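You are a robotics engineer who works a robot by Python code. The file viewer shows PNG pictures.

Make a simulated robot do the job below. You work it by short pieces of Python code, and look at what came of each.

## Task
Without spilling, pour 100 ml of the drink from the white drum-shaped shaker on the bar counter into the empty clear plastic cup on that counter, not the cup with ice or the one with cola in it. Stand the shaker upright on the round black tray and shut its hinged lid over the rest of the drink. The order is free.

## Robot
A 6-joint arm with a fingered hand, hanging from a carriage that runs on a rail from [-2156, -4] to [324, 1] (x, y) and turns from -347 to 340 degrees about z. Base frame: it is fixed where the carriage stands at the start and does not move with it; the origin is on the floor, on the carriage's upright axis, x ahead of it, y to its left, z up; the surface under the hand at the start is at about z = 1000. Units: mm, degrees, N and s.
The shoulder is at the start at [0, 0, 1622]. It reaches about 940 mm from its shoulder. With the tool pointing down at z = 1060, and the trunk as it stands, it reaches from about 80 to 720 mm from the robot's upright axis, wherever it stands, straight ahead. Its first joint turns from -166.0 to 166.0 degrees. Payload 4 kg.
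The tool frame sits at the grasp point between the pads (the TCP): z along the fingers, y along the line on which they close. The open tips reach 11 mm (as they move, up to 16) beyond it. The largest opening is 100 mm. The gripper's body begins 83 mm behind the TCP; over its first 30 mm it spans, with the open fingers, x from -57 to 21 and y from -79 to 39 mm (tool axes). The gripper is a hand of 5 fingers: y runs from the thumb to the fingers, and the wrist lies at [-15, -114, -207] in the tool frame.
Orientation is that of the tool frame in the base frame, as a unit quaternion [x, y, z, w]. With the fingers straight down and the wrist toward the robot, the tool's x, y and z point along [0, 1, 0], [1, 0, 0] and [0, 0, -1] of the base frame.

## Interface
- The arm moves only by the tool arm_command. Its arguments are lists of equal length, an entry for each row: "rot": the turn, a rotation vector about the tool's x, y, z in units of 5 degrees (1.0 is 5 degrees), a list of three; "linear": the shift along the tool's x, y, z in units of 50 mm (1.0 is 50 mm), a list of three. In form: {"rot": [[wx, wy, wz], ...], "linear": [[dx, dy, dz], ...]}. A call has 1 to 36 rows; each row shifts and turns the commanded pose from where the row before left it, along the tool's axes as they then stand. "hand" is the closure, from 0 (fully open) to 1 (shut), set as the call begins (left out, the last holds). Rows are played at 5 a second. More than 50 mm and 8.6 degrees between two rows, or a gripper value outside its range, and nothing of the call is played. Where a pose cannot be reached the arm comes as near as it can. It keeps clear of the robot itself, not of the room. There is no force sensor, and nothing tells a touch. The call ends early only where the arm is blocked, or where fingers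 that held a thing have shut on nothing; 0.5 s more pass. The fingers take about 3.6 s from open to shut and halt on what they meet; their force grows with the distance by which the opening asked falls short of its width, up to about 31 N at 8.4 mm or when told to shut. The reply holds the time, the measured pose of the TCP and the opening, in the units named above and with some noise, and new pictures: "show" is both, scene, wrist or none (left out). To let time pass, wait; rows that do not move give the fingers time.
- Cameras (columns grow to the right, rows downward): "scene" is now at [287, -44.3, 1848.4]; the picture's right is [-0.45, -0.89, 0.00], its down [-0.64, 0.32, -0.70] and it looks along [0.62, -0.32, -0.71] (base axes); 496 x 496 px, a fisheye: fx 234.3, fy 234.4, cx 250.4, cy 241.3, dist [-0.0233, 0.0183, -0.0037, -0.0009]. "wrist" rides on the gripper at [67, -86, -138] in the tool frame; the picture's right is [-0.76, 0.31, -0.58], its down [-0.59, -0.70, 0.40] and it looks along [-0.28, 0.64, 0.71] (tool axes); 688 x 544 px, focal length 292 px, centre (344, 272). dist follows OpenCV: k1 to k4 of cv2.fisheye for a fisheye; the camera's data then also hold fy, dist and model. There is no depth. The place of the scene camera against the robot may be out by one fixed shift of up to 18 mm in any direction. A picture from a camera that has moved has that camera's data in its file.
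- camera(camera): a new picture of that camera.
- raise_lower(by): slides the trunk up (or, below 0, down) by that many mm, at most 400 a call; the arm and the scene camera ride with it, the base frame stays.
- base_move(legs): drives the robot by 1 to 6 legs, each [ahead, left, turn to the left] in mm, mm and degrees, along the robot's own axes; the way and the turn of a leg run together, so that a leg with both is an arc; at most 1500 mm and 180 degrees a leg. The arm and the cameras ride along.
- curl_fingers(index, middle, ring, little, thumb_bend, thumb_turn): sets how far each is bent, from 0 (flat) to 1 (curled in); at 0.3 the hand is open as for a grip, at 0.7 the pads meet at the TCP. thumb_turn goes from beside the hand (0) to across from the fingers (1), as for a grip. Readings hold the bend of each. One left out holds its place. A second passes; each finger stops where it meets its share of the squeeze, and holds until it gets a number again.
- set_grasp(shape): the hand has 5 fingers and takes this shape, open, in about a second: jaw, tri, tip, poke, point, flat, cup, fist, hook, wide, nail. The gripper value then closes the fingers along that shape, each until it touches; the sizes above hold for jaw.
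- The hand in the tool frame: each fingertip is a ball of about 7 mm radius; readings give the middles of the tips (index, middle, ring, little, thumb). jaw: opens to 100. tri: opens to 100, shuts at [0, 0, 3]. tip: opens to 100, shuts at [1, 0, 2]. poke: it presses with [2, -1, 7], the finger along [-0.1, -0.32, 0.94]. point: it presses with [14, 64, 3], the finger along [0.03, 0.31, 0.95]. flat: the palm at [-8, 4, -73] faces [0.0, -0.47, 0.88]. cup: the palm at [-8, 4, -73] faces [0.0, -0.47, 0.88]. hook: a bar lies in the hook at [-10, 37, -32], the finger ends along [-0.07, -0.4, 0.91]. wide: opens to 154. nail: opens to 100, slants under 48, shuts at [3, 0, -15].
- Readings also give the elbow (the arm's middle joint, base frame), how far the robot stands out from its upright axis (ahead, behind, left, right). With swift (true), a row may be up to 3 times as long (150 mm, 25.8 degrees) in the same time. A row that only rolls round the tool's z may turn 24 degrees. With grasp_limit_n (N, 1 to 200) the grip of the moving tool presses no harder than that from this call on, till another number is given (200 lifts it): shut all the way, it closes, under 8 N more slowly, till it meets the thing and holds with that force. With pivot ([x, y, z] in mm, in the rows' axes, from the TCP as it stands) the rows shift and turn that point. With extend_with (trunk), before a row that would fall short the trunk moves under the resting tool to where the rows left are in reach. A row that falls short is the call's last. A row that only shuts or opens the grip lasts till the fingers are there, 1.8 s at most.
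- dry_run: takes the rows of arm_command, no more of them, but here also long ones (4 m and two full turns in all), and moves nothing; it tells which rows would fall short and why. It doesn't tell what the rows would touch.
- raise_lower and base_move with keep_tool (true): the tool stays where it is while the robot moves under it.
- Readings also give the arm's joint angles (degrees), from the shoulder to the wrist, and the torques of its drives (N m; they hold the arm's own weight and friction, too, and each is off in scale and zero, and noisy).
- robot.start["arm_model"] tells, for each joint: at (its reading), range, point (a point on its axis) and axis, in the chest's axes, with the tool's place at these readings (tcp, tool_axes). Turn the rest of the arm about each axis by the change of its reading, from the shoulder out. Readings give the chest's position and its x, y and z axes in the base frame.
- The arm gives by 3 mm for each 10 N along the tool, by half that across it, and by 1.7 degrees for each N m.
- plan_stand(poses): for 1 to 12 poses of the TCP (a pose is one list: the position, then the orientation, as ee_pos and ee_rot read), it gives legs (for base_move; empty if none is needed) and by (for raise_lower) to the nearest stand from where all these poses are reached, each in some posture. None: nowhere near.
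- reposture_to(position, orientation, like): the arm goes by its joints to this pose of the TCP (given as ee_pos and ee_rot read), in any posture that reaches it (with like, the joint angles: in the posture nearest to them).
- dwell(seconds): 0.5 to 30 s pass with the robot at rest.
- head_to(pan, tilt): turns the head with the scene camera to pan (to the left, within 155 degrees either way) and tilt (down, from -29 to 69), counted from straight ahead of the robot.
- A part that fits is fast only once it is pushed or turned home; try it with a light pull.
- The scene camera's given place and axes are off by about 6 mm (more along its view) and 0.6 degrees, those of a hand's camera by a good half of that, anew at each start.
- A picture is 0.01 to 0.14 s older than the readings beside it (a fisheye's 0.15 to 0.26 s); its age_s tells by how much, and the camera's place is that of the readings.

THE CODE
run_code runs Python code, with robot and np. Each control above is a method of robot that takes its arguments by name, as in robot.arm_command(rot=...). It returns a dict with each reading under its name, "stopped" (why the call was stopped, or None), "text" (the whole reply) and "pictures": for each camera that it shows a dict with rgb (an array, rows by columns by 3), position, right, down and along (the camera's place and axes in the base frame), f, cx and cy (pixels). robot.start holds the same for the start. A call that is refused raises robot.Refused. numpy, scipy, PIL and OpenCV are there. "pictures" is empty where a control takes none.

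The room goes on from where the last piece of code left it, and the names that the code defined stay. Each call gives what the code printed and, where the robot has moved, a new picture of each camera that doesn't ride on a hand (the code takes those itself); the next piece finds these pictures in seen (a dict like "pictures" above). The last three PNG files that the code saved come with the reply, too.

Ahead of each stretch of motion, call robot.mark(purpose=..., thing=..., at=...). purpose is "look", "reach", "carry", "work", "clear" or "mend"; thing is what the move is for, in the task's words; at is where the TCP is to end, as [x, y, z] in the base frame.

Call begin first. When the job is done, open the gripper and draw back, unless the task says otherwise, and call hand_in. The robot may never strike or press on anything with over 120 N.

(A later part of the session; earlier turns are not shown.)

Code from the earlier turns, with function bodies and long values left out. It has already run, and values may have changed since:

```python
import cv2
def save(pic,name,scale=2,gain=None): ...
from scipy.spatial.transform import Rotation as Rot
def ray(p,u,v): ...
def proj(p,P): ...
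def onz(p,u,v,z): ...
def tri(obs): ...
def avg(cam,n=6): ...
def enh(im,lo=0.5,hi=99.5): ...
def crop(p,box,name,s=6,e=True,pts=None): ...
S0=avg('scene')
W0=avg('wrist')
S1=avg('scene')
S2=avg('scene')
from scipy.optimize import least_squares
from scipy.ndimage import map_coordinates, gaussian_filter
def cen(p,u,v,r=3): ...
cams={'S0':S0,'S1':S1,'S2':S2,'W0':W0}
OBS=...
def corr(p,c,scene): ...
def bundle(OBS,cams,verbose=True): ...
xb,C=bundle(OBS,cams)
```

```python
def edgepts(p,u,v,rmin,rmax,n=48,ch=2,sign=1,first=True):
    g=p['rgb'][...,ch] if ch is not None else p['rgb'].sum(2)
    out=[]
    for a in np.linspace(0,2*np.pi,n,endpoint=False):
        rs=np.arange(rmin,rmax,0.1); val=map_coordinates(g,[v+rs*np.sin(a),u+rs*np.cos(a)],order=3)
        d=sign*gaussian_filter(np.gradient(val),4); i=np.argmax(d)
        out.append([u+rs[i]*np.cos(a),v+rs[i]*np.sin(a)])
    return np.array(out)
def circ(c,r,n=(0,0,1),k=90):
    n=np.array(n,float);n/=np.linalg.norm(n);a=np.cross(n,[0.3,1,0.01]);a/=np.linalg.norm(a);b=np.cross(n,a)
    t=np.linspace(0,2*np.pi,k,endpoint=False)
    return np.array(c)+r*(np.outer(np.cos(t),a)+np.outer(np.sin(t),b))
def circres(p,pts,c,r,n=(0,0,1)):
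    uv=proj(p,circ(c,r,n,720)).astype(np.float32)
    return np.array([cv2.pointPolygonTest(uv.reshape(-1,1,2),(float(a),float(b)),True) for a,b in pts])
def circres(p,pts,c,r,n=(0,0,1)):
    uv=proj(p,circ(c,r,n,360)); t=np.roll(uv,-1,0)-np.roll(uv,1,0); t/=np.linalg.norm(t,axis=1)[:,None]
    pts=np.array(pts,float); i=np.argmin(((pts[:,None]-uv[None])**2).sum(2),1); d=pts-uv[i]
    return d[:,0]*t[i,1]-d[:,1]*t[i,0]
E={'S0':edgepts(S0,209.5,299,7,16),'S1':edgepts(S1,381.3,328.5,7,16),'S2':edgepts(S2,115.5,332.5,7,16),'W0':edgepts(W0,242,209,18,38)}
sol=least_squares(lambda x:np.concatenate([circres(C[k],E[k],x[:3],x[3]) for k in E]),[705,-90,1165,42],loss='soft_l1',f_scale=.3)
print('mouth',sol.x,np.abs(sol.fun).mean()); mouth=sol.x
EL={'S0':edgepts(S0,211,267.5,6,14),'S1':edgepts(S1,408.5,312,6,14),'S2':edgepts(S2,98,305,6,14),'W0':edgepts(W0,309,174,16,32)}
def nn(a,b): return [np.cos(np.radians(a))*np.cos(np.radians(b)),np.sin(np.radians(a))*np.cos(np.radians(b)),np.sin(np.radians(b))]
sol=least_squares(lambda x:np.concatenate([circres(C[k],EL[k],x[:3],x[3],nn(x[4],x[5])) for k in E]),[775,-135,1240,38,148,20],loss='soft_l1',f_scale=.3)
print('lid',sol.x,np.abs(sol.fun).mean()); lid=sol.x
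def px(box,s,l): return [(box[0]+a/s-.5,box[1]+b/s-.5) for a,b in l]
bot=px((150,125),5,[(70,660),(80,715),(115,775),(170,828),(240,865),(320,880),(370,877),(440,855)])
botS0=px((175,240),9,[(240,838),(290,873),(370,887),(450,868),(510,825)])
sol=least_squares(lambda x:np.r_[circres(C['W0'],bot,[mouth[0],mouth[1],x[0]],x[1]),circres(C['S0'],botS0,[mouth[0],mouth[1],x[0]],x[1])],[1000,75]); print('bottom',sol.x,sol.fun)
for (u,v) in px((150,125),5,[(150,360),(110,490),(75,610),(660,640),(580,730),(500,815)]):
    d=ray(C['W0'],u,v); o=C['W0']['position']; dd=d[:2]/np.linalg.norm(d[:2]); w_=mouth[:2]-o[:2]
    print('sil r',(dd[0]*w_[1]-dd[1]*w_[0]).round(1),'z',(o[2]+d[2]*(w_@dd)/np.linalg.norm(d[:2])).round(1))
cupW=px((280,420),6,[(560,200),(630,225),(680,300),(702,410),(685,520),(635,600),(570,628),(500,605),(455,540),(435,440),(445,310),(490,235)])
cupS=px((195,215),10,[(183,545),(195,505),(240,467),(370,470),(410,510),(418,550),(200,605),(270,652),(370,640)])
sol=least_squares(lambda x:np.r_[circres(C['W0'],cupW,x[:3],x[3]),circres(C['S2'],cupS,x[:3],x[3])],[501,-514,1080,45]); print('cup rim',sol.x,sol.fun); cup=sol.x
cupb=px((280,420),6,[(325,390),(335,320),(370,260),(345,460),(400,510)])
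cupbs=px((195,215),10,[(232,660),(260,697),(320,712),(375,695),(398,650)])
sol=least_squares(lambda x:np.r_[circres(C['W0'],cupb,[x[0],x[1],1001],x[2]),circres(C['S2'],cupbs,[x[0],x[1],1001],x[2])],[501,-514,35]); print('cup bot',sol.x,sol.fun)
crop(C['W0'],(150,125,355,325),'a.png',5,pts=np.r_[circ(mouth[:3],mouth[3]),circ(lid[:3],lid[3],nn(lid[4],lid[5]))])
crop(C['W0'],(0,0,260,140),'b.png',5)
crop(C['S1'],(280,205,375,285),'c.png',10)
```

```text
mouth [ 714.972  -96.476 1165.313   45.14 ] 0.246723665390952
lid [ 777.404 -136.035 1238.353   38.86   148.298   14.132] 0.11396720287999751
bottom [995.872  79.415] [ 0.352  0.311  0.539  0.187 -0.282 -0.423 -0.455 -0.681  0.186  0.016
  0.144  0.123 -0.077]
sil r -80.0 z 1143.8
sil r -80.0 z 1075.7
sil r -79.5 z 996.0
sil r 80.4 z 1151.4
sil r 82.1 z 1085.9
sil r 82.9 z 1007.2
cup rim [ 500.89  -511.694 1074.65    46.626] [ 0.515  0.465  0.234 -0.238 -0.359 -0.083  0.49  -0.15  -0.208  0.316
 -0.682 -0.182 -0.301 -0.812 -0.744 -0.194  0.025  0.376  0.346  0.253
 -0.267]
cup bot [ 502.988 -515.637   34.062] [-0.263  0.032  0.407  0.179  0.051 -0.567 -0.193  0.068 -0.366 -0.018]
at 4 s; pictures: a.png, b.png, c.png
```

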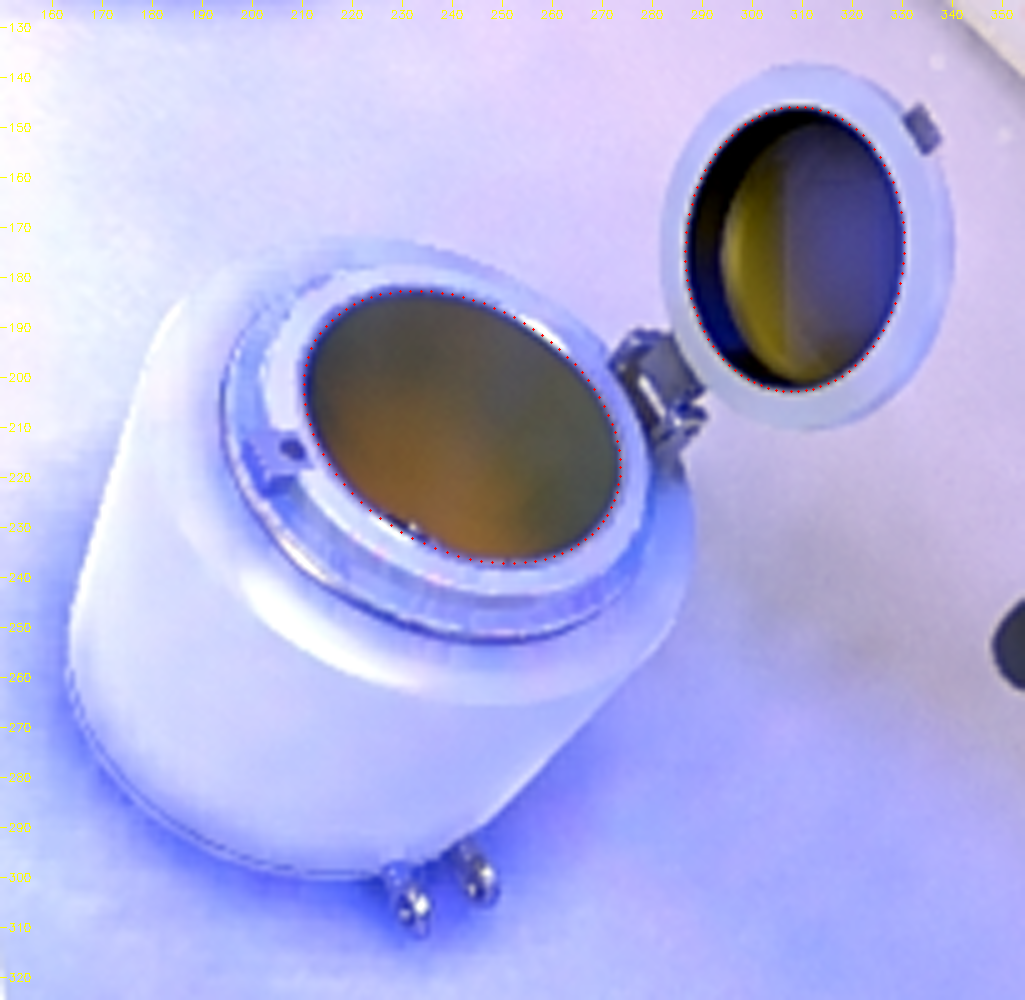

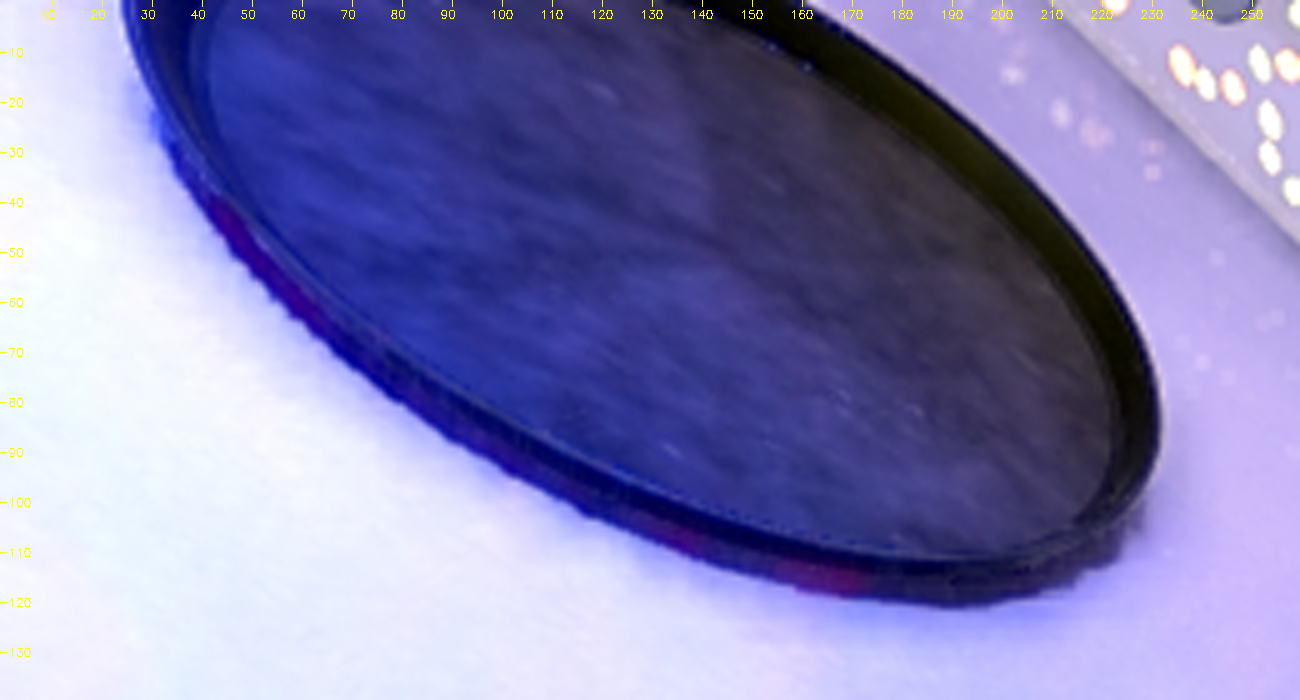

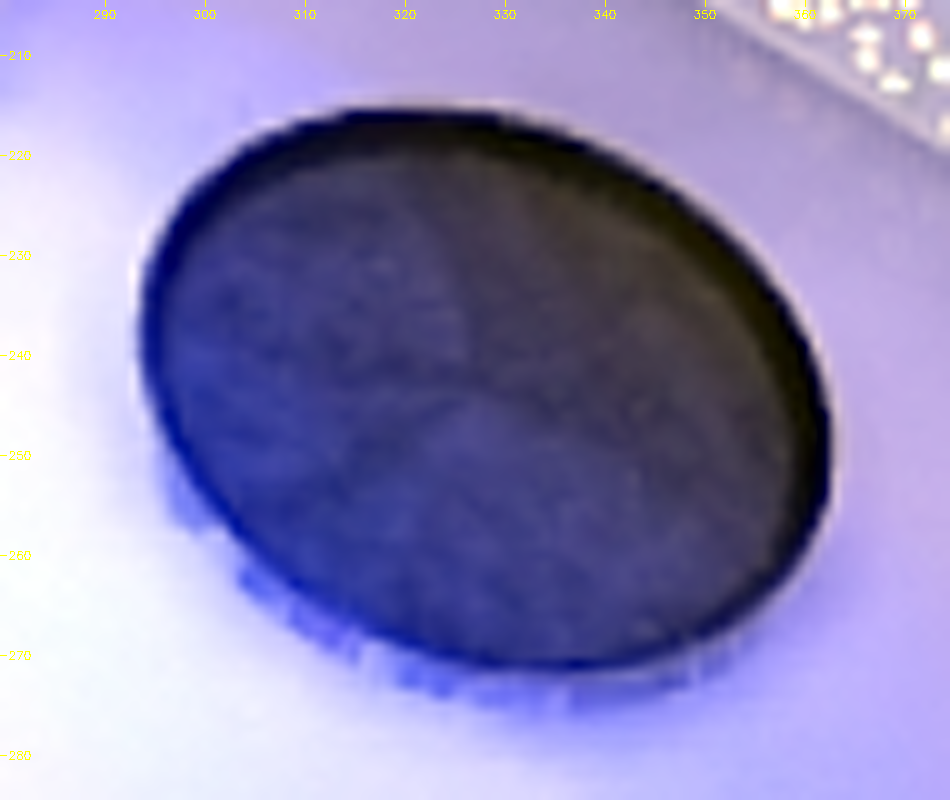

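```python
Wa=avg('wrist',24); Wa=corr(Wa,xb[9:15],False)
crop(Wa,(170,160,305,275),'a.png',9)
crop(Wa,(270,170,560,470),'b.png',4)
im=(np.clip(Wa['rgb']/255,0,1)**0.45*255); q=dict(Wa); q['rgb']=im
crop(q,(270,170,560,470),'b.png',4)
print('lugs',tri([(C['W0'],232,306),(C['S0'],239,323),(C['S1'],369,365.5),(C['S2'],155.5,335.5)]),tri([(C['W0'],245,300),(C['S0'],239,318.5),(C['S1'],373.5,363),(C['S2'],153,331)]))
tW=px((0,0),5,[(125,10),(150,100),(835,5),(950,100),(1060,205),(1130,310),(1160,410),(1140,495),(1060,550),(950,565),(800,545),(600,475),(400,365),(250,230)])
tS=px((280,205),10,[(140,320),(165,220),(250,145),(400,108),(560,128),(700,205),(800,320),(832,440),(800,560),(700,645),(560,675),(400,645),(270,570),(175,450)])
sol=least_squares(lambda x:np.r_[circres(C['W0'],tW,x[:3],x[3]),circres(C['S1'],tS,x[:3],x[3])],[1000,280,1020,150]); print('tray',sol.x,np.abs(sol.fun).mean()); tray=sol.x
print('tray centre',tri([(C['W0'],143,50.5),(C['S1'],327,243)]))
print('wall',onz(C['W0'],230,17,1000),onz(C['W0'],400,178,1000))
AM=robot.start['arm_model']
JI=[0,1,3,4,5,6]
q0=np.array(AM['at'])[JI]; RNG=np.array(AM['range'])[JI]; PT=np.array(AM['point'])[JI]; AX=np.array(AM['axis'])[JI]; AX/=np.linalg.norm(AX,axis=1)[:,None]
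def rodr(a,t):
    K=np.array([[0,-a[2],a[1]],[a[2],0,-a[0]],[-a[1],a[0],0]]); return np.eye(3)+np.sin(t)*K+(1-np.cos(t))*K@K
def fk(q,full=False):
    R=np.eye(3);t=np.zeros(3);P=[];A=[]
    for i in range(6):
        P.append(R@PT[i]+t);A.append(R@AX[i])
        Ri=rodr(AX[i],np.radians(q[i]-q0[i])); t=R@(PT[i]-Ri@PT[i])+t; R=R@Ri
    p=R@np.array(AM['tcp'])+t; Rt=R@np.array(AM['tool_axes']).T
    return (p,Rt,np.array(P),np.array(A)) if full else (p,Rt)
print(fk(np.zeros(6),True))
```

```text
lugs (array([ 656.697, -173.609, 1004.429]), [np.float64(1.8774203217496368), np.float64(1.8748958158050077), np.float64(1.6145811584708138), np.float64(1.6947832250306563)]) (array([ 680.118, -185.848,  997.132]), [np.float64(1.6399905238127928), np.float64(2.434654630947877), np.float64(2.2442329626351523), np.float64(1.6004258627038928)])
tray [1037.461  290.813 1016.926  178.668] 0.5173132406368693
tray centre (array([1039.1  ,  298.099,  992.35 ]), [np.float64(0.8789629591956803), np.float64(0.8787320579552922)])
wall [1401.226  315.034 1000.   ] [1426.89  -395.718 1000.   ]
(array([ -33.212,   14.945, -932.859]), array([[-0.   ,  0.799, -0.602],
       [ 1.   , -0.   , -0.   ],
       [-0.   , -0.602, -0.799]]), array([[   0.   ,    0.   ,  102.8  ],
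       [   0.   ,    0.   ,    0.   ],
       [  37.531,   -0.037, -371.141],
       [   0.013,   -0.036, -620.791],
       [   0.065,   -0.023, -698.888],
       [   0.057,   -0.041, -768.868]]), array([[ 0.,  0., -1.],
       [ 0., -1.,  0.],
       [ 0., -1.,  0.],
       [-1., -0., -0.],
       [ 0., -1.,  0.],
       [ 0., -0., -1.]]))
at 4 s; pictures: a.png, b.png
```

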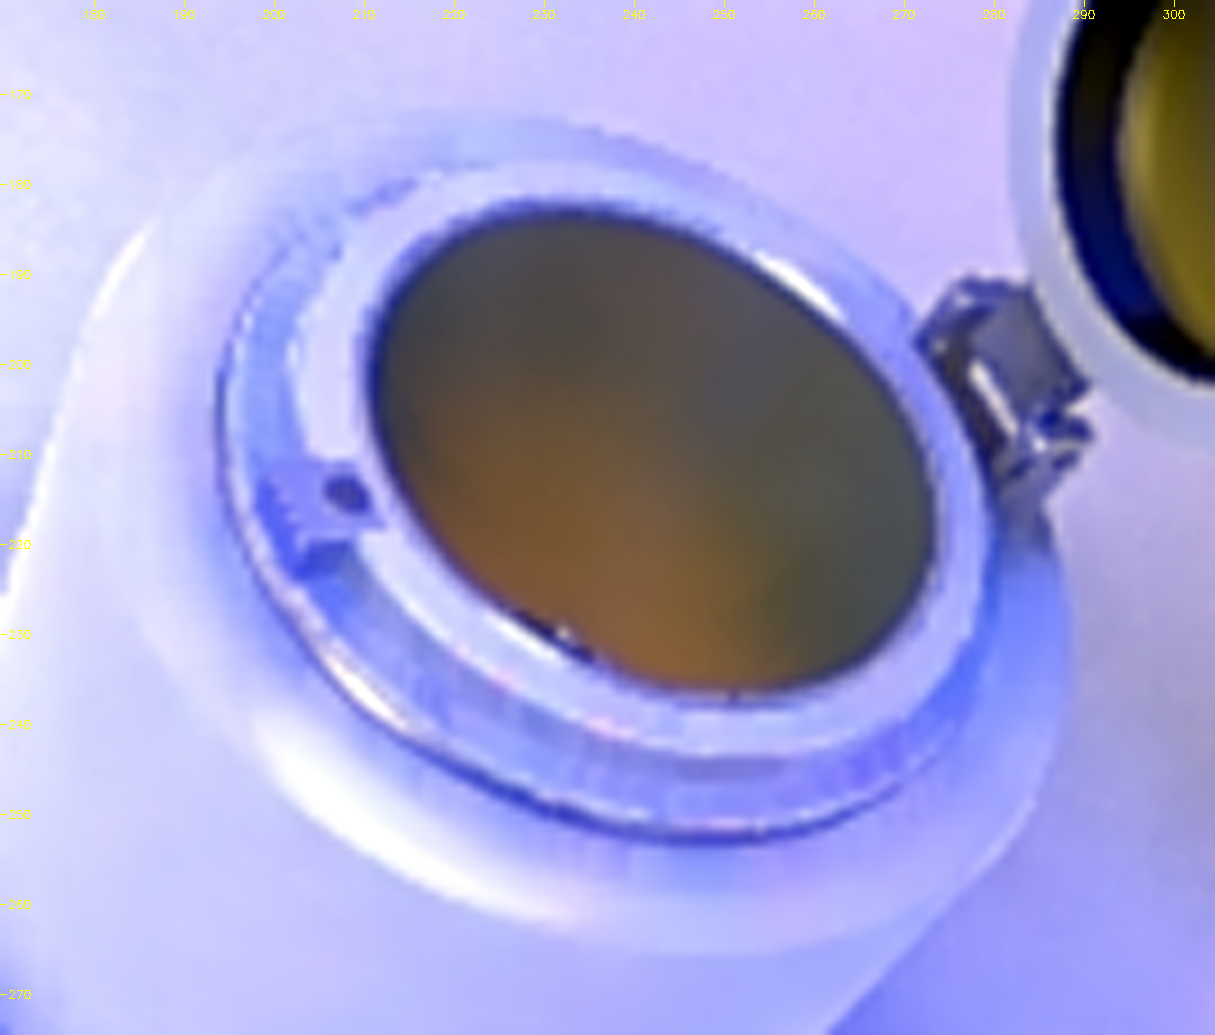

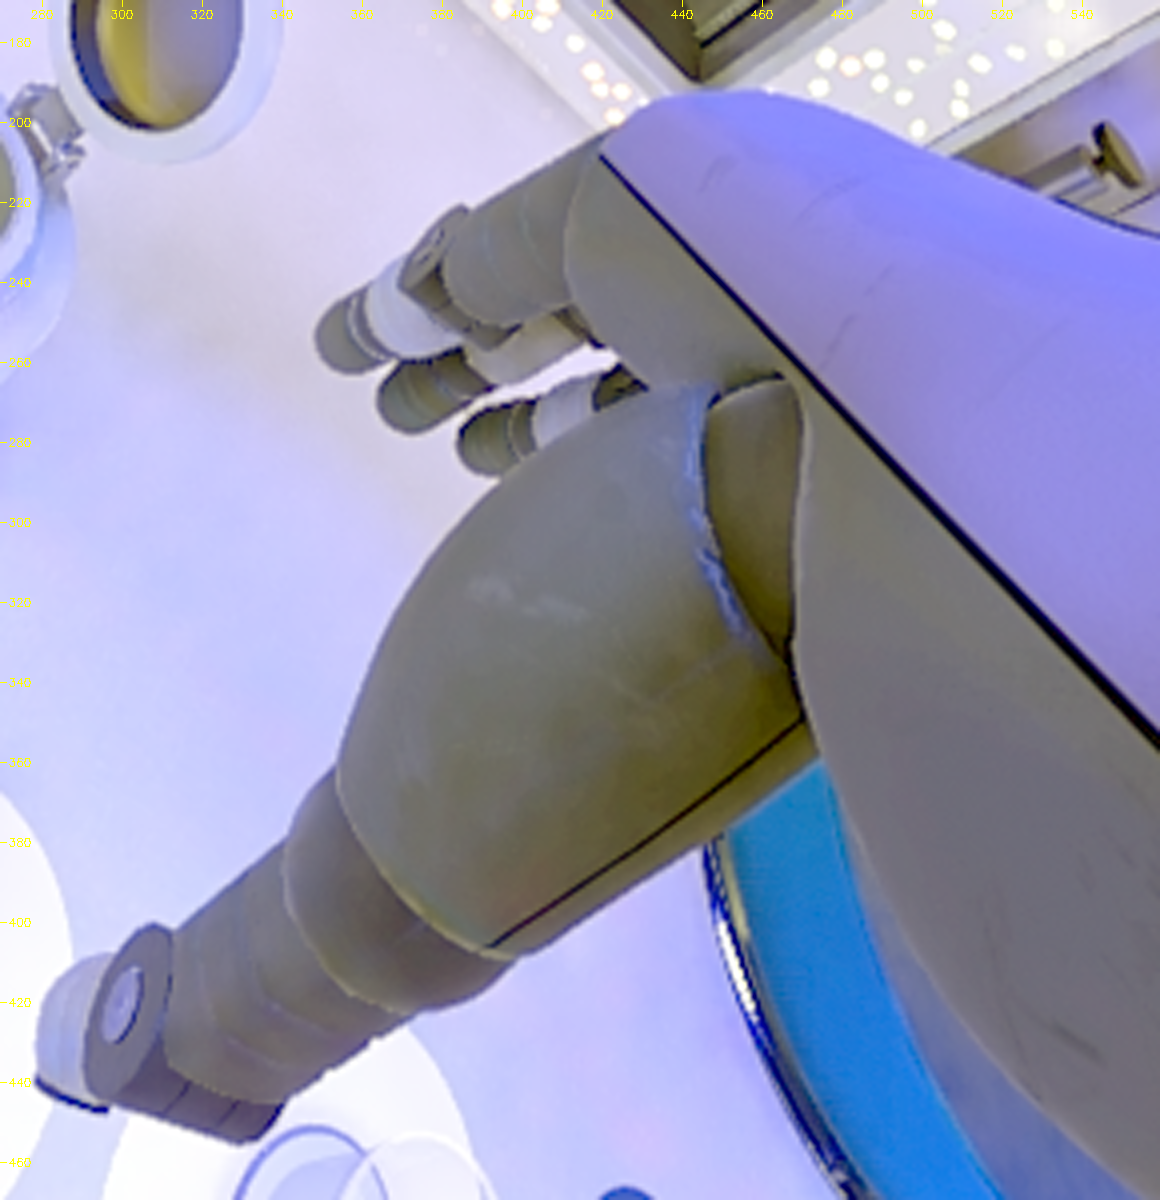

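```python
print('highlight',tri([(Wa,232,229.8),(C['S0'],211.2,305.5)]))
# neck rings
ringo=px((170,160),9,[(295,360),(310,290),(360,220),(450,175),(560,160),(700,185),(850,270),(975,470),(980,580),(930,680),(840,740),(730,755),(600,735),(480,680),(390,590)])
sol=least_squares(lambda x:circres(Wa,ringo,[x[0],x[1],mouth[2]],x[2]),[715,-96,56]);print('ring outer',sol.x,np.abs(sol.fun).mean()); cxy=sol.x[:2]
col=px((170,160),9,[(218,420),(235,320),(290,235),(400,185),(235,540),(300,660),(400,745),(550,815),(700,842),(830,822),(930,755),(985,660)])
sol=least_squares(lambda x:circres(Wa,col,[*cxy,x[0]],x[1]),[1150,62]);print('collar',sol.x,np.abs(sol.fun).mean())
sh=px((170,160),9,[(135,630),(260,775),(400,880),(560,930),(740,955),(900,915),(1020,820),(1070,680),(130,270)])
sol=least_squares(lambda x:circres(Wa,sh,[*cxy,x[0]],x[1]),[1140,80]);print('shoulder',sol.x,np.abs(sol.fun).mean())
# hand outline in tool frame
R0=Rot.from_quat(robot.start['ee_rot']).as_matrix(); p0=np.array(robot.start['ee_pos'])
WT=dict(Wa); WT['position']=R0.T@(Wa['position']-p0)
for k in('right','down','along'): WT[k]=R0.T@Wa[k]
print(WT['position'],proj(WT,np.array(robot.start['fingertips'])))
def onx(p,u,v,x):
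    d=ray(p,u,v); return (p['position']+d*(x-p['position'][0])/d[0]).round(0)
for n,uv in dict(thumbtip=(279,430),t1=(312,400),t2=(340,380),then1=(354,360),then2=(365,322),then3=(390,290),then4=(430,266)).items(): print(n,onx(WT,*uv,0),onx(WT,*uv,8))
for n,uv in dict(tip=(357,253),dip=(368,249),pip=(378,231),prox=(392,236),knuck=(430,225)).items(): print(n,onx(WT,*uv,7),onx(WT,*uv,14))
crop(C['S0'],(192,283,228,316),'a.png',24)
def ik(p,R,base,qi):
    # base=(x,y,heading,zchest)
    Rb=rodr([0,0,1],np.radians(base[2])); pl=Rb.T@(np.array(p)-[base[0],base[1],base[3]]); Rl=Rb.T@R
    def f(q):
        a,b=fk(q); return np.r_[a-pl,200*Rot.from_matrix(b@Rl.T).as_rotvec()]
    s=least_squares(f,np.clip(qi,RNG[:,0]+.01,RNG[:,1]-.01),bounds=(RNG[:,0],RNG[:,1]))
    return s.x,np.linalg.norm(s.fun)
def Rz(a): return rodr([0,0,1],np.radians(a))
def Rx(a): return rodr([1,0,0],np.radians(a))
def Ry(a): return rodr([0,1,0],np.radians(a))
# shaker frame: origin mouth centre, x = pour direction, z up
RD=np.array([[0,1,0],[1,0,0],[0,0,-1.]])
def grasp(tilt=6,depth=45,xc=-18,yc=60):
    R=Ry(-tilt)@RD; p=np.array([-yc,-xc,-depth]); return p,R
gp,gR=grasp()
def tool_from(ps,Rs): return ps+Rs@gp,Rs@gR
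def pourpose(yaw,th,back=18,z=1131):
    Rs=Rz(yaw)@Ry(th); lip=np.r_[cup[:2],z]-back*Rz(yaw)[:,0]; return lip-Rs@[45,0,0],Rs
for base in [(0,0,0,1622),(150,0,0,1622),(320,0,0,1622)]:
    print(base); q=q0
    for n,(ps,Rs) in [('above',(mouth[:3]+[0,0,90],Rz(48))),('grasp',(mouth[:3],Rz(48)))]+[('pour%d_%d'%(y,t),pourpose(y,t)) for y in(0,25,48,75) for t in(60,85)]+[('tray%d'%y,(np.r_[1020,283,z],Rz(y))) for y in(20,48) for z in (1170,1250)]:
        q,e=ik(*tool_from(ps,Rs),base,q); print(' ',n,q.round(0),round(e,1))
```

```text
highlight (array([ 726.146,  -96.736, 1094.449]), [np.float64(2.0303130010845014), np.float64(2.0296595250156373)])
ring outer [714.434 -96.178  54.799] 0.3703131268553745
collar [1150.033   62.748] 0.46783507574142286
shoulder [1145.287   79.471] 0.515568884893728
[  65.195  -84.472 -138.334] [[355.356 259.494]
 [369.357 274.718]
 [389.874 285.73 ]
 [424.98  291.688]
 [291.25  433.155]]
thumbtip [  0. -56.  18.] [  8. -60.  -1.]
t1 [  0. -43.  -5.] [  8. -48. -21.]
t2 [  0. -35. -24.] [  8. -41. -38.]
then1 [  0. -26. -30.] [  8. -33. -44.]
then2 [  0.  -4. -29.] [  8. -14. -43.]
then3 [  0.  11. -43.] [  8.  -1. -54.]
then4 [  0.  14. -68.] [  8.   2. -77.]
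tip [ 7. 61. -1.] [ 14.  43. -17.]
dip [  7.  55. -15.] [ 14.  38. -30.]
pip [  7.  71. -20.] [ 14.  53. -34.]
prox [  7.  50. -40.] [ 14.  34. -52.]
knuck [  7.  35. -71.] [ 14.  21. -79.]
(0, 0, 0, 1622)
  above [  11.   51.   61.   84. -115. -140.] 93.4
  grasp [  11.   45.   62.   84. -113. -143.] 141.5
  pour0_60 [ 43.  73.   2.  37. -76. -80.] 35.8
  pour0_85 [  35.   74.    2.   65.  -67. -103.] 117.6
  pour25_60 [  43.   72.    2.   37.  -68. -105.] 36.7
  pour25_85 [  32.   72.    2.   65.  -54. -125.] 89.6
  pour48_60 [  44.   71.    5.   33.  -63. -125.] 36.2
  pour48_85 [  32.   70.    2.   59.  -45. -139.] 58.8
  pour75_60 [  45.   69.    9.   24.  -59. -144.] 36.0
  pour75_85 [  33.   67.    6.   51.  -39. -155.] 21.2
  tray20 [-16.  61.  12.   0. -14.  -2.] 191.1
  tray20 [-15.  66.  12.  -0. -18.  -2.] 164.2
  tray48 [-11.  62.  12. -10. -15. -21.] 207.1
  tray48 [-11.  66.  12. -12. -19. -20.] 182.1
(150, 0, 0, 1622)
  above [  14.   30.   90.   81. -115. -133.] 44.4
  grasp [  14.   31.   77.   84. -115. -143.] 58.7
  pour0_60 [  49.   68.    8.   76.  -77. -124.] 0.0
  pour0_85 [  41.   70.    2.   84.  -63. -125.] 65.5
  pour25_60 [  49.   64.   16.   74.  -73. -147.] 0.0
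  pour25_85 [  39.   69.    2.   80.  -53. -140.] 31.3
  pour48_60 [  50.   60.   25.   69.  -72. -166.] 0.0
  pour48_85 [  38.   63.   11.   77.  -47. -158.] 0.0
  pour75_60 [  51.   61.   25.   48.  -71. -172.] 13.0
  pour75_85 [  38.   56.   25.   69.  -44. -172.] 37.9
  tray20 [-18.  59.  12.  -0. -21.  -1.] 68.6
  tray20 [-18.  65.  12.  -1. -29.  -1.] 42.1
  tray48 [-11.  60.  12. -17. -22. -19.] 89.1
  tray48 [-10.  66.  11. -21. -29. -16.] 65.8
(320, 0, 0, 1622)
  above [  18.    1.  129.   66. -115. -118.] 65.8
  grasp [  19.    3.  112.   82. -115. -141.] 51.4
  pour0_60 [  77.   31.   80.  -35. -115.  -45.] 26.7
  pour0_85 [  72.   68.    7.  -84. -115.   18.] 52.4
  pour25_60 [  78.   50.   44.  -84. -110.  -19.] 29.9
  pour25_85 [  73.   54.   38.  -84. -115.  -11.] 74.0
  pour48_60 [  78.   37.   74.  -54. -107.  -74.] 0.0
  pour48_85 [  73.   32.   85.  -84. -115.  -45.] 35.9
  pour75_60 [ 79.  41.  67. -70. -98. -85.] 0.3
  pour75_85 [  74.   30.   92.  -84. -107.  -70.] 33.7
  tray20 [-24.  32.  62.   4. -52.  -0.] 0.0
  tray20 [-24.  34.  74.   6. -65.  -3.] 0.0
  tray48 [ -9.  41.  47. -38. -45.  -2.] 0.0
  tray48 [ -8.  43.  59. -50. -55.  13.] 0.0
at 4 s; pictures: a.png
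```

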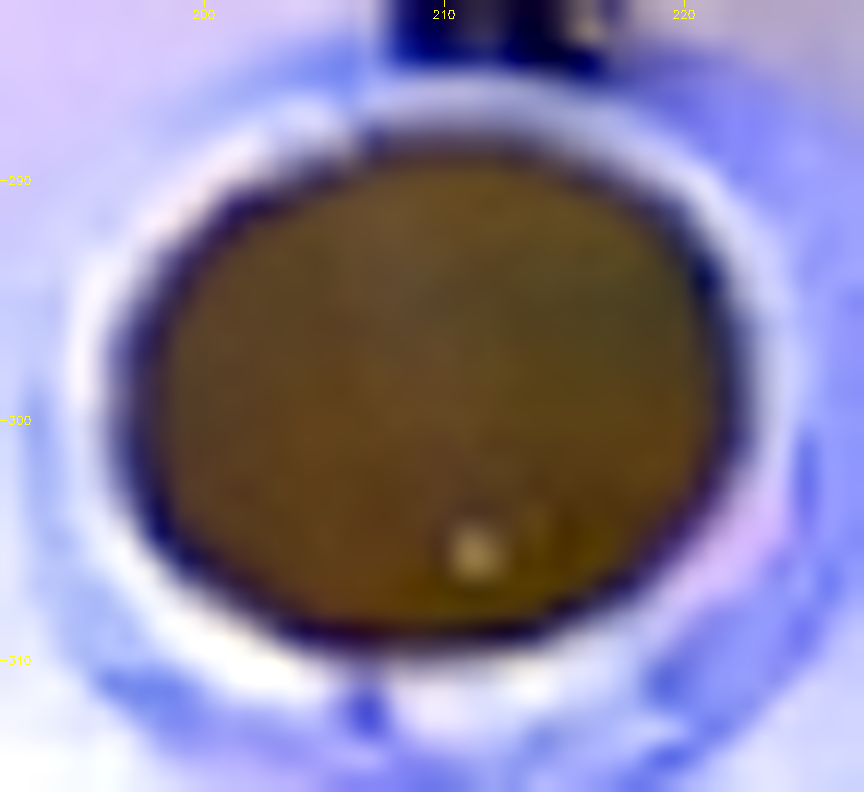

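```python
def ikf(p,R,base):
    best=None
    az=-(np.degrees(np.arctan2(p[1]-base[1],p[0]-base[0]))-base[2])
    for j5,j7 in((-40,0),(40,-90),(0,-40),(60,-150)):
        q,e=ik(p,R,base,np.array([az,35,60,j5,-50,j7]))
        c=e+(50 if q[4]<-90 else 0)
        if best is None or c<best[2]: best=(q,e,c)
        if c<.1: break
    return best[:2]
HINGE=-32.
def grasp(delta,tilt=6,depth=45,xc=-18,yc=60):
    return Rz(-delta)@np.array([-yc,-xc,-depth]),Rz(-delta)@Ry(-tilt)@RD
np.set_printoptions(precision=1,suppress=True,linewidth=200)
for delta in (20,30):
  gp,gR=grasp(delta)
  for bx in (100,150,200,250):
    base=(bx,0,0,1622); print('delta',delta,base)
    for n,l in [('grasp',[(mouth[:3]+[0,0,h],Rz(45)) for h in(90,0)])]+[('pour%d'%y,[pourpose(y,t,z=z) for t,z in((45,1180),(65,1145),(85,1130))]) for y in(45,65,85,105)]+[('tray',[(np.r_[1020,283,z],Rz(50)) for z in (1170,1250)])]:
        print('  ',n,*['%s e%d'%(q.round(0).astype(int),e) for q,e in [ikf(*tool_from(*a),base) for a in l]])
```

```text
delta 20 (100, 0, 0, 1622)
   grasp [ 31  29  87 -84 -55  37] e11 [ 31  24  77 -67 -52  15] e0
   pour45 [ 67  51  52 -70 -88 -28] e0 [  43   49   50   79  -66 -157] e0 [  34   50   38   80  -44 -149] e0
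   pour65 [ 66  55  43 -53 -82 -64] e0 [  46   45   59   63  -72 -164] e0 [  37   38   63   70  -49 -166] e0
   pour85 [ 65  65  22 -37 -74 -99] e0 [  52   41   65   27  -78 -153] e0 [  43   30   77   46  -58 -168] e0
   pour105 [  62   72    6  -28  -65 -126] e17 [  61   44   58  -29  -74 -124] e0 [  54   26   81    3  -62 -153] e0
   tray [-15  60  12  -5 -18  -8] e110 [-15  65  12  -7 -24  -7] e84
delta 20 (150, 0, 0, 1622)
   grasp [ 34  19 101 -84 -54  37] e29 [ 35  18  87 -77 -53  22] e0
   pour45 [  56   51   53   84  -89 -171] e5 [  47   45   59   84  -67 -166] e8 [  37   42   54   84  -45 -160] e7
   pour65 [ 72  55  45 -71 -82 -51] e0 [  50   40   67   67  -74 -172] e5 [  40   32   74   71  -51 -172] e3
   pour85 [ 70  61  31 -55 -77 -85] e0 [  56   36   74   27  -82 -156] e0 [  47   25   85   45  -61 -171] e0
   pour105 [  67   74    3  -33  -67 -126] e4 [  67   42   64  -46  -76 -113] e0 [  60   22   88   -7  -65 -148] e0
   tray [-15  59  12  -7 -21  -7] e71 [-15  66  12  -9 -29  -6] e45
delta 20 (200, 0, 0, 1622)
   grasp [ 38  10 112 -84 -53  36] e44 [ 39  12  96 -84 -52  26] e3
   pour45 [ 76  49  54 -84 -88 -21] e23 [  51   38   70   84  -68 -172] e21 [  41   34   69   84  -45 -167] e16
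   pour65 [ 77  54  46 -84 -82 -43] e1 [  55   34   78   62  -77 -172] e16 [  45   25   84   67  -53 -172] e13
   pour85 [ 76  59  34 -70 -78 -76] e0 [  65   31   82   -3  -86 -135] e0 [  52   20   93   40  -64 -172] e0
   pour105 [  73   68   16  -53  -73 -111] e0 [  73   41   67  -62  -76 -102] e0 [  67   19   93  -20  -66 -141] e0
   tray [-16  59  12  -8 -24  -6] e33 [-15  66  12 -12 -34  -4] e8
delta 20 (250, 0, 0, 1622)
   grasp [ 42   1 122 -84 -51  33] e56 [ 44   3 106 -84 -51  24] e17
   pour45 [ 80  46  59 -84 -89 -25] e36 [  54   34   76   84  -67 -172] e31 [  45   28   80   84  -46 -172] e18
   pour65 [ 81  54  45 -84 -82 -46] e16 [  61   28   86   56  -81 -172] e21 [  50   19   93   61  -55 -172] e19
   pour85 [ 80  58  37 -81 -78 -69] e0 [ 77  34  80 -63 -84 -86] e0 [  59   15   99   32  -67 -169] e0
   pour105 [  78   65   22  -67  -75 -102] e0 [ 79  40  69 -75 -75 -94] e0 [  76   17   96  -36  -66 -132] e0
   tray [-16  53  25 -12 -35  -4] e0 [-15  48  48 -17 -53   3] e0
delta 30 (100, 0, 0, 1622)
   grasp [ 29  26  94 -83 -62  47] e0 [ 27  18  86 -55 -56  17] e0
   pour45 [ 67  43  67 -64 -88 -25] e0 [  42   42   63   77  -64 -150] e0 [  33   42   54   79  -42 -145] e0
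   pour65 [ 68  49  54 -60 -79 -51] e0 [  48   36   71   52  -72 -149] e0 [  38   31   73   62  -49 -155] e0
   pour85 [ 68  59  34 -52 -71 -79] e0 [  58   34   73   -6  -75 -119] e0 [  47   24   83   29  -56 -150] e0
   pour105 [  65   72    4  -37  -59 -114] e12 [  65   43   58  -42  -67 -108] e0 [  60   24   82  -16  -57 -133] e0
   tray [-17  60  12   0 -18  -1] e108 [-17  65  12  -1 -24  -1] e81
delta 30 (150, 0, 0, 1622)
   grasp [ 32  18 106 -84 -60  47] e15 [ 31  12  95 -64 -57  23] e0
   pour45 [  56   43   68   84  -88 -163] e3 [  46   37   72   83  -66 -160] e0 [  36   35   67   82  -43 -155] e0
   pour65 [ 74  48  57 -76 -79 -40] e0 [  51   32   79   56  -75 -156] e0 [  42   25   83   62  -51 -160] e0
   pour85 [ 73  56  40 -66 -72 -70] e0 [  65   31   79  -25  -77 -106] e0 [  53   19   91   24  -59 -149] e0
   pour105 [  70   73    2  -42  -60 -114] e0 [  71   41   64  -55  -68 -100] e0 [  66   21   87  -26  -58 -128] e0
   tray [-18  59  12   0 -21  -1] e68 [-18  65  12  -1 -29  -1] e42
delta 30 (200, 0, 0, 1622)
   grasp [ 35   9 116 -84 -58  46] e28 [ 36   7 103 -74 -56  28] e0
   pour45 [ 77  39  73 -84 -86 -14] e18 [  50   32   81   84  -67 -166] e6 [  40   29   78   84  -45 -162] e0
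   pour65 [ 78  47  59 -84 -78 -36] e6 [  56   29   85   58  -78 -163] e0 [  46   20   91   60  -54 -163] e0
   pour85 [ 78  55  43 -77 -72 -63] e0 [ 73  30  82 -47 -77 -91] e0 [  59   14   97   15  -62 -146] e0
   pour105 [ 76  65  19 -62 -67 -98] e0 [ 76  39  67 -67 -67 -94] e0 [  74   19   91  -38  -58 -123] e0
   tray [-19  59  12   0 -24   0] e30 [-19  66  12  -1 -34   0] e4
delta 30 (250, 0, 0, 1622)
   grasp [ 40   0 126 -84 -56  43] e39 [ 42   1 111 -83 -55  33] e0
   pour45 [ 82  35  79 -84 -85 -19] e29 [  55   28   88   84  -69 -171] e10 [  44   24   87   83  -47 -167] e0
   pour65 [ 83  45  62 -84 -78 -39] e20 [  61   26   91   57  -81 -167] e0 [  52   15   98   56  -57 -164] e0
   pour85 [ 83  54  44 -84 -72 -61] e4 [ 80  31  83 -65 -76 -80] e0 [  67   11  102    1  -63 -140] e0
   pour105 [ 81  63  24 -73 -69 -92] e0 [ 82  38  69 -77 -66 -89] e0 [  81   18   93  -49  -57 -118] e0
   tray [-21  50  30   0 -37   0] e0 [-21  47  51   1 -54   0] e0
at 4 s; pictures: none, as the robot has not moved
```

```python
gp,gR=grasp(30)
for bx in (50,80):
    base=(bx,0,0,1622); print(base)
    for n,l in [('grasp',[(mouth[:3]+[0,0,h],Rz(45)) for h in(120,90,0)])]+[('pour%d'%y,[pourpose(y,t,back=b,z=z) for t,z,b in((30,1220,-20),(45,1190,10),(55,1160,18),(65,1145,18),(85,1130,18))]) for y in(80,90,100)]:
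        print('  ',n,*['%s e%d'%(q.round(0).astype(int),e) for q,e in [ikf(*tool_from(*a),base) for a in l]])
base=(80,0,0,1622)
ph,Rh=tool_from(mouth[:3]+[0,0,95],Rz(45)); qh,e=ikf(ph,Rh,base)
for s in np.linspace(0,1,11):
    p,R=fk(q0+(qh-q0)*s); p=p+[80,0,1622]; print(round(s,1),p,R[:,2],'tips',p+R@[-11,57,4],p+R@[-43,53,-21])
```

```text
(50, 0, 0, 1622)
   grasp [ 26  34  85 -78 -63  44] e0 [ 25  31  83 -69 -62  35] e0 [ 23  25  75 -46 -54  10] e0
   pour80 [ 65  75   2 -47 -61 -76] e10 [ 63  59  35 -44 -72 -77] e0 [ 58  46  55 -19 -76 -99] e0 [  50   39   65   17  -71 -130] e0 [  40   31   72   41  -51 -150] e0
   pour90 [ 64  75   2 -46 -61 -85] e26 [ 62  68  15 -36 -64 -95] e0 [  60   52   45  -29  -70 -100] e0 [  55   41   62   -7  -70 -119] e0 [  45   28   75   23  -54 -146] e0
   pour100 [ 63  75   2 -44 -62 -95] e40 [  61   72    6  -32  -59 -109] e13 [  61   58   31  -33  -64 -108] e0 [  58   45   55  -24  -67 -115] e0 [  51   28   76    3  -55 -140] e0
(80, 0, 0, 1622)
   grasp [ 27  31  92 -84 -63  50] e4 [ 27  28  90 -77 -62  42] e0 [ 25  20  82 -51 -56  14] e0
   pour80 [ 67  75   2 -51 -62 -74] e4 [ 66  57  40 -54 -74 -69] e0 [ 62  44  60 -29 -77 -92] e0 [  53   36   71   14  -74 -130] e0 [  43   27   78   40  -53 -152] e0
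   pour90 [ 67  75   2 -50 -63 -84] e19 [ 66  63  27 -48 -69 -86] e0 [ 63  49  50 -39 -72 -94] e0 [  58   38   67  -14  -73 -115] e0 [  48   25   81   21  -56 -146] e0
   pour100 [ 65  75   2 -49 -64 -94] e33 [  64   73    4  -36  -60 -108] e4 [  64   55   39  -42  -67 -102] e0 [  62   42   60  -32  -68 -110] e0 [  54   25   81   -2  -56 -138] e0
0.0 [ 593.4 -204.3 1374.6] [-0. -0. -1.] tips [ 650.4 -215.3 1370.6] [ 646.4 -247.3 1395.6]
0.1 [ 601.5 -224.9 1363.5] [-0.  -0.1 -1. ] tips [ 657.6 -239.8 1358.7] [ 652.5 -269.2 1386.5]
0.2 [ 613.2 -240.  1354.2] [-0.  -0.2 -1. ] tips [ 668.6 -257.5 1350.3] [ 662.7 -284.3 1380.5]
0.3 [ 627.9 -248.2 1345.2] [-0.  -0.2 -1. ] tips [ 683.1 -266.8 1343.4] [ 676.3 -291.4 1375.2]
0.4 [ 644.4 -248.5 1335. ] [-0.  -0.3 -1. ] tips [ 699.7 -266.6 1335.6] [ 692.1 -289.8 1368.4]
0.5 [ 660.6 -240.3 1322.3] [ 0.  -0.3 -1. ] tips [ 716.3 -256.5 1325.3] [ 708.4 -279.2 1358.3]
0.6 [ 674.1 -223.5 1306.3] [ 0.1 -0.3 -1. ] tips [ 730.6 -236.8 1311.2] [ 722.7 -260.1 1343.8]
0.7 [ 682.4 -198.9 1286.9] [ 0.1 -0.3 -1. ] tips [ 739.5 -208.5 1292.7] [ 732.6 -233.3 1324.3]
0.8 [ 682.9 -167.8 1264.4] [ 0.1 -0.2 -1. ] tips [ 740.6 -173.1 1270.1] [ 735.5 -200.2 1300.1]
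0.9 [ 673.4 -132.1 1240. ] [ 0.1 -0.1 -1. ] tips [ 731.4 -132.8 1244.5] [ 729.3 -162.8 1272.1]
1.0 [ 652.4  -94.6 1215.3] [ 0.1  0.  -1. ] tips [ 710.4  -90.5 1217.3] [ 712.3 -123.1 1241.7]
at 4 s; pictures: none, as the robot has not moved
```

```python
robot.mark(purpose='reach',thing='white drum-shaped shaker',at=[652,-95,1120])
r=robot.base_move(legs=[[75,0,0]]); print(r['text'])
r=robot.head_to(pan=-25,tilt=60); last=r
S3=avg('scene',16); W1=avg('wrist',16)
S3c=corr(S3,xb[:9],True); W1c=corr(W1,xb[9:15],False)
def cropat(p,P,half,name,s,pts=None,e=True):
    u,v=proj(p,P)[0].astype(int); H,W=p['rgb'].shape[:2]
    box=(max(u-half,0),max(v-half,0),min(u+half,W),min(v+half,H)); crop(p,box,name,s,e,pts); print(name,box); return box
cropat(S3c,mouth[:3],35,'a.png',13)
cropat(W1c,mouth[:3],65,'b.png',8,pts=circ(mouth[:3],45))
save({'rgb':W1['rgb'].astype(np.uint8)},'c.png',2)
```

```text
time_s: 5.5
ee_pos: [589.1, -204.7, 1374.8]
ee_rot: [0.707, 0.707, 0.0, 0.0]
opening: 99.9
shape: jaw
bend: [0.3, 0.3, 0.3, 0.3, 0.3, 0.98]
fingertips: [[6.1, 55.1, -0.5], [-11.1, 57.1, 4.5], [-27.9, 57.1, -0.1], [-43.0, 53.1, -21.1], [0.2, -57.8, 2.8]]
joint angles: [23.3, 35.6, 0.0, 110.4, 34.0, -115.2, -50.3]
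joint torques: [-0.22, 26.0, -0.61, 3.12, 0.07, 0.94, -0.31]
elbow: [301.3, -96.2, 1342.7]
trunk travel left (down, up): [-575.0, 25.0]
robot x, y, heading: [76.9, 0.3, 0.1]
stands out: [584.0, 97.0, 94.0, 274.0]
chest position: [75.6, 0.1, 1622.8]
chest axes: [[1.0, 0.0, 0.0], [0.0, 1.0, 0.0], [0.0, 0.0, 1.0]]
head pan, tilt: [-70.0, 50.1]
a.png (np.int64(187), np.int64(213), np.int64(257), np.int64(283))
b.png (np.int64(147), np.int64(177), np.int64(277), np.int64(307))
at 7 s; pictures: scene, a.png, b.png, c.png
```

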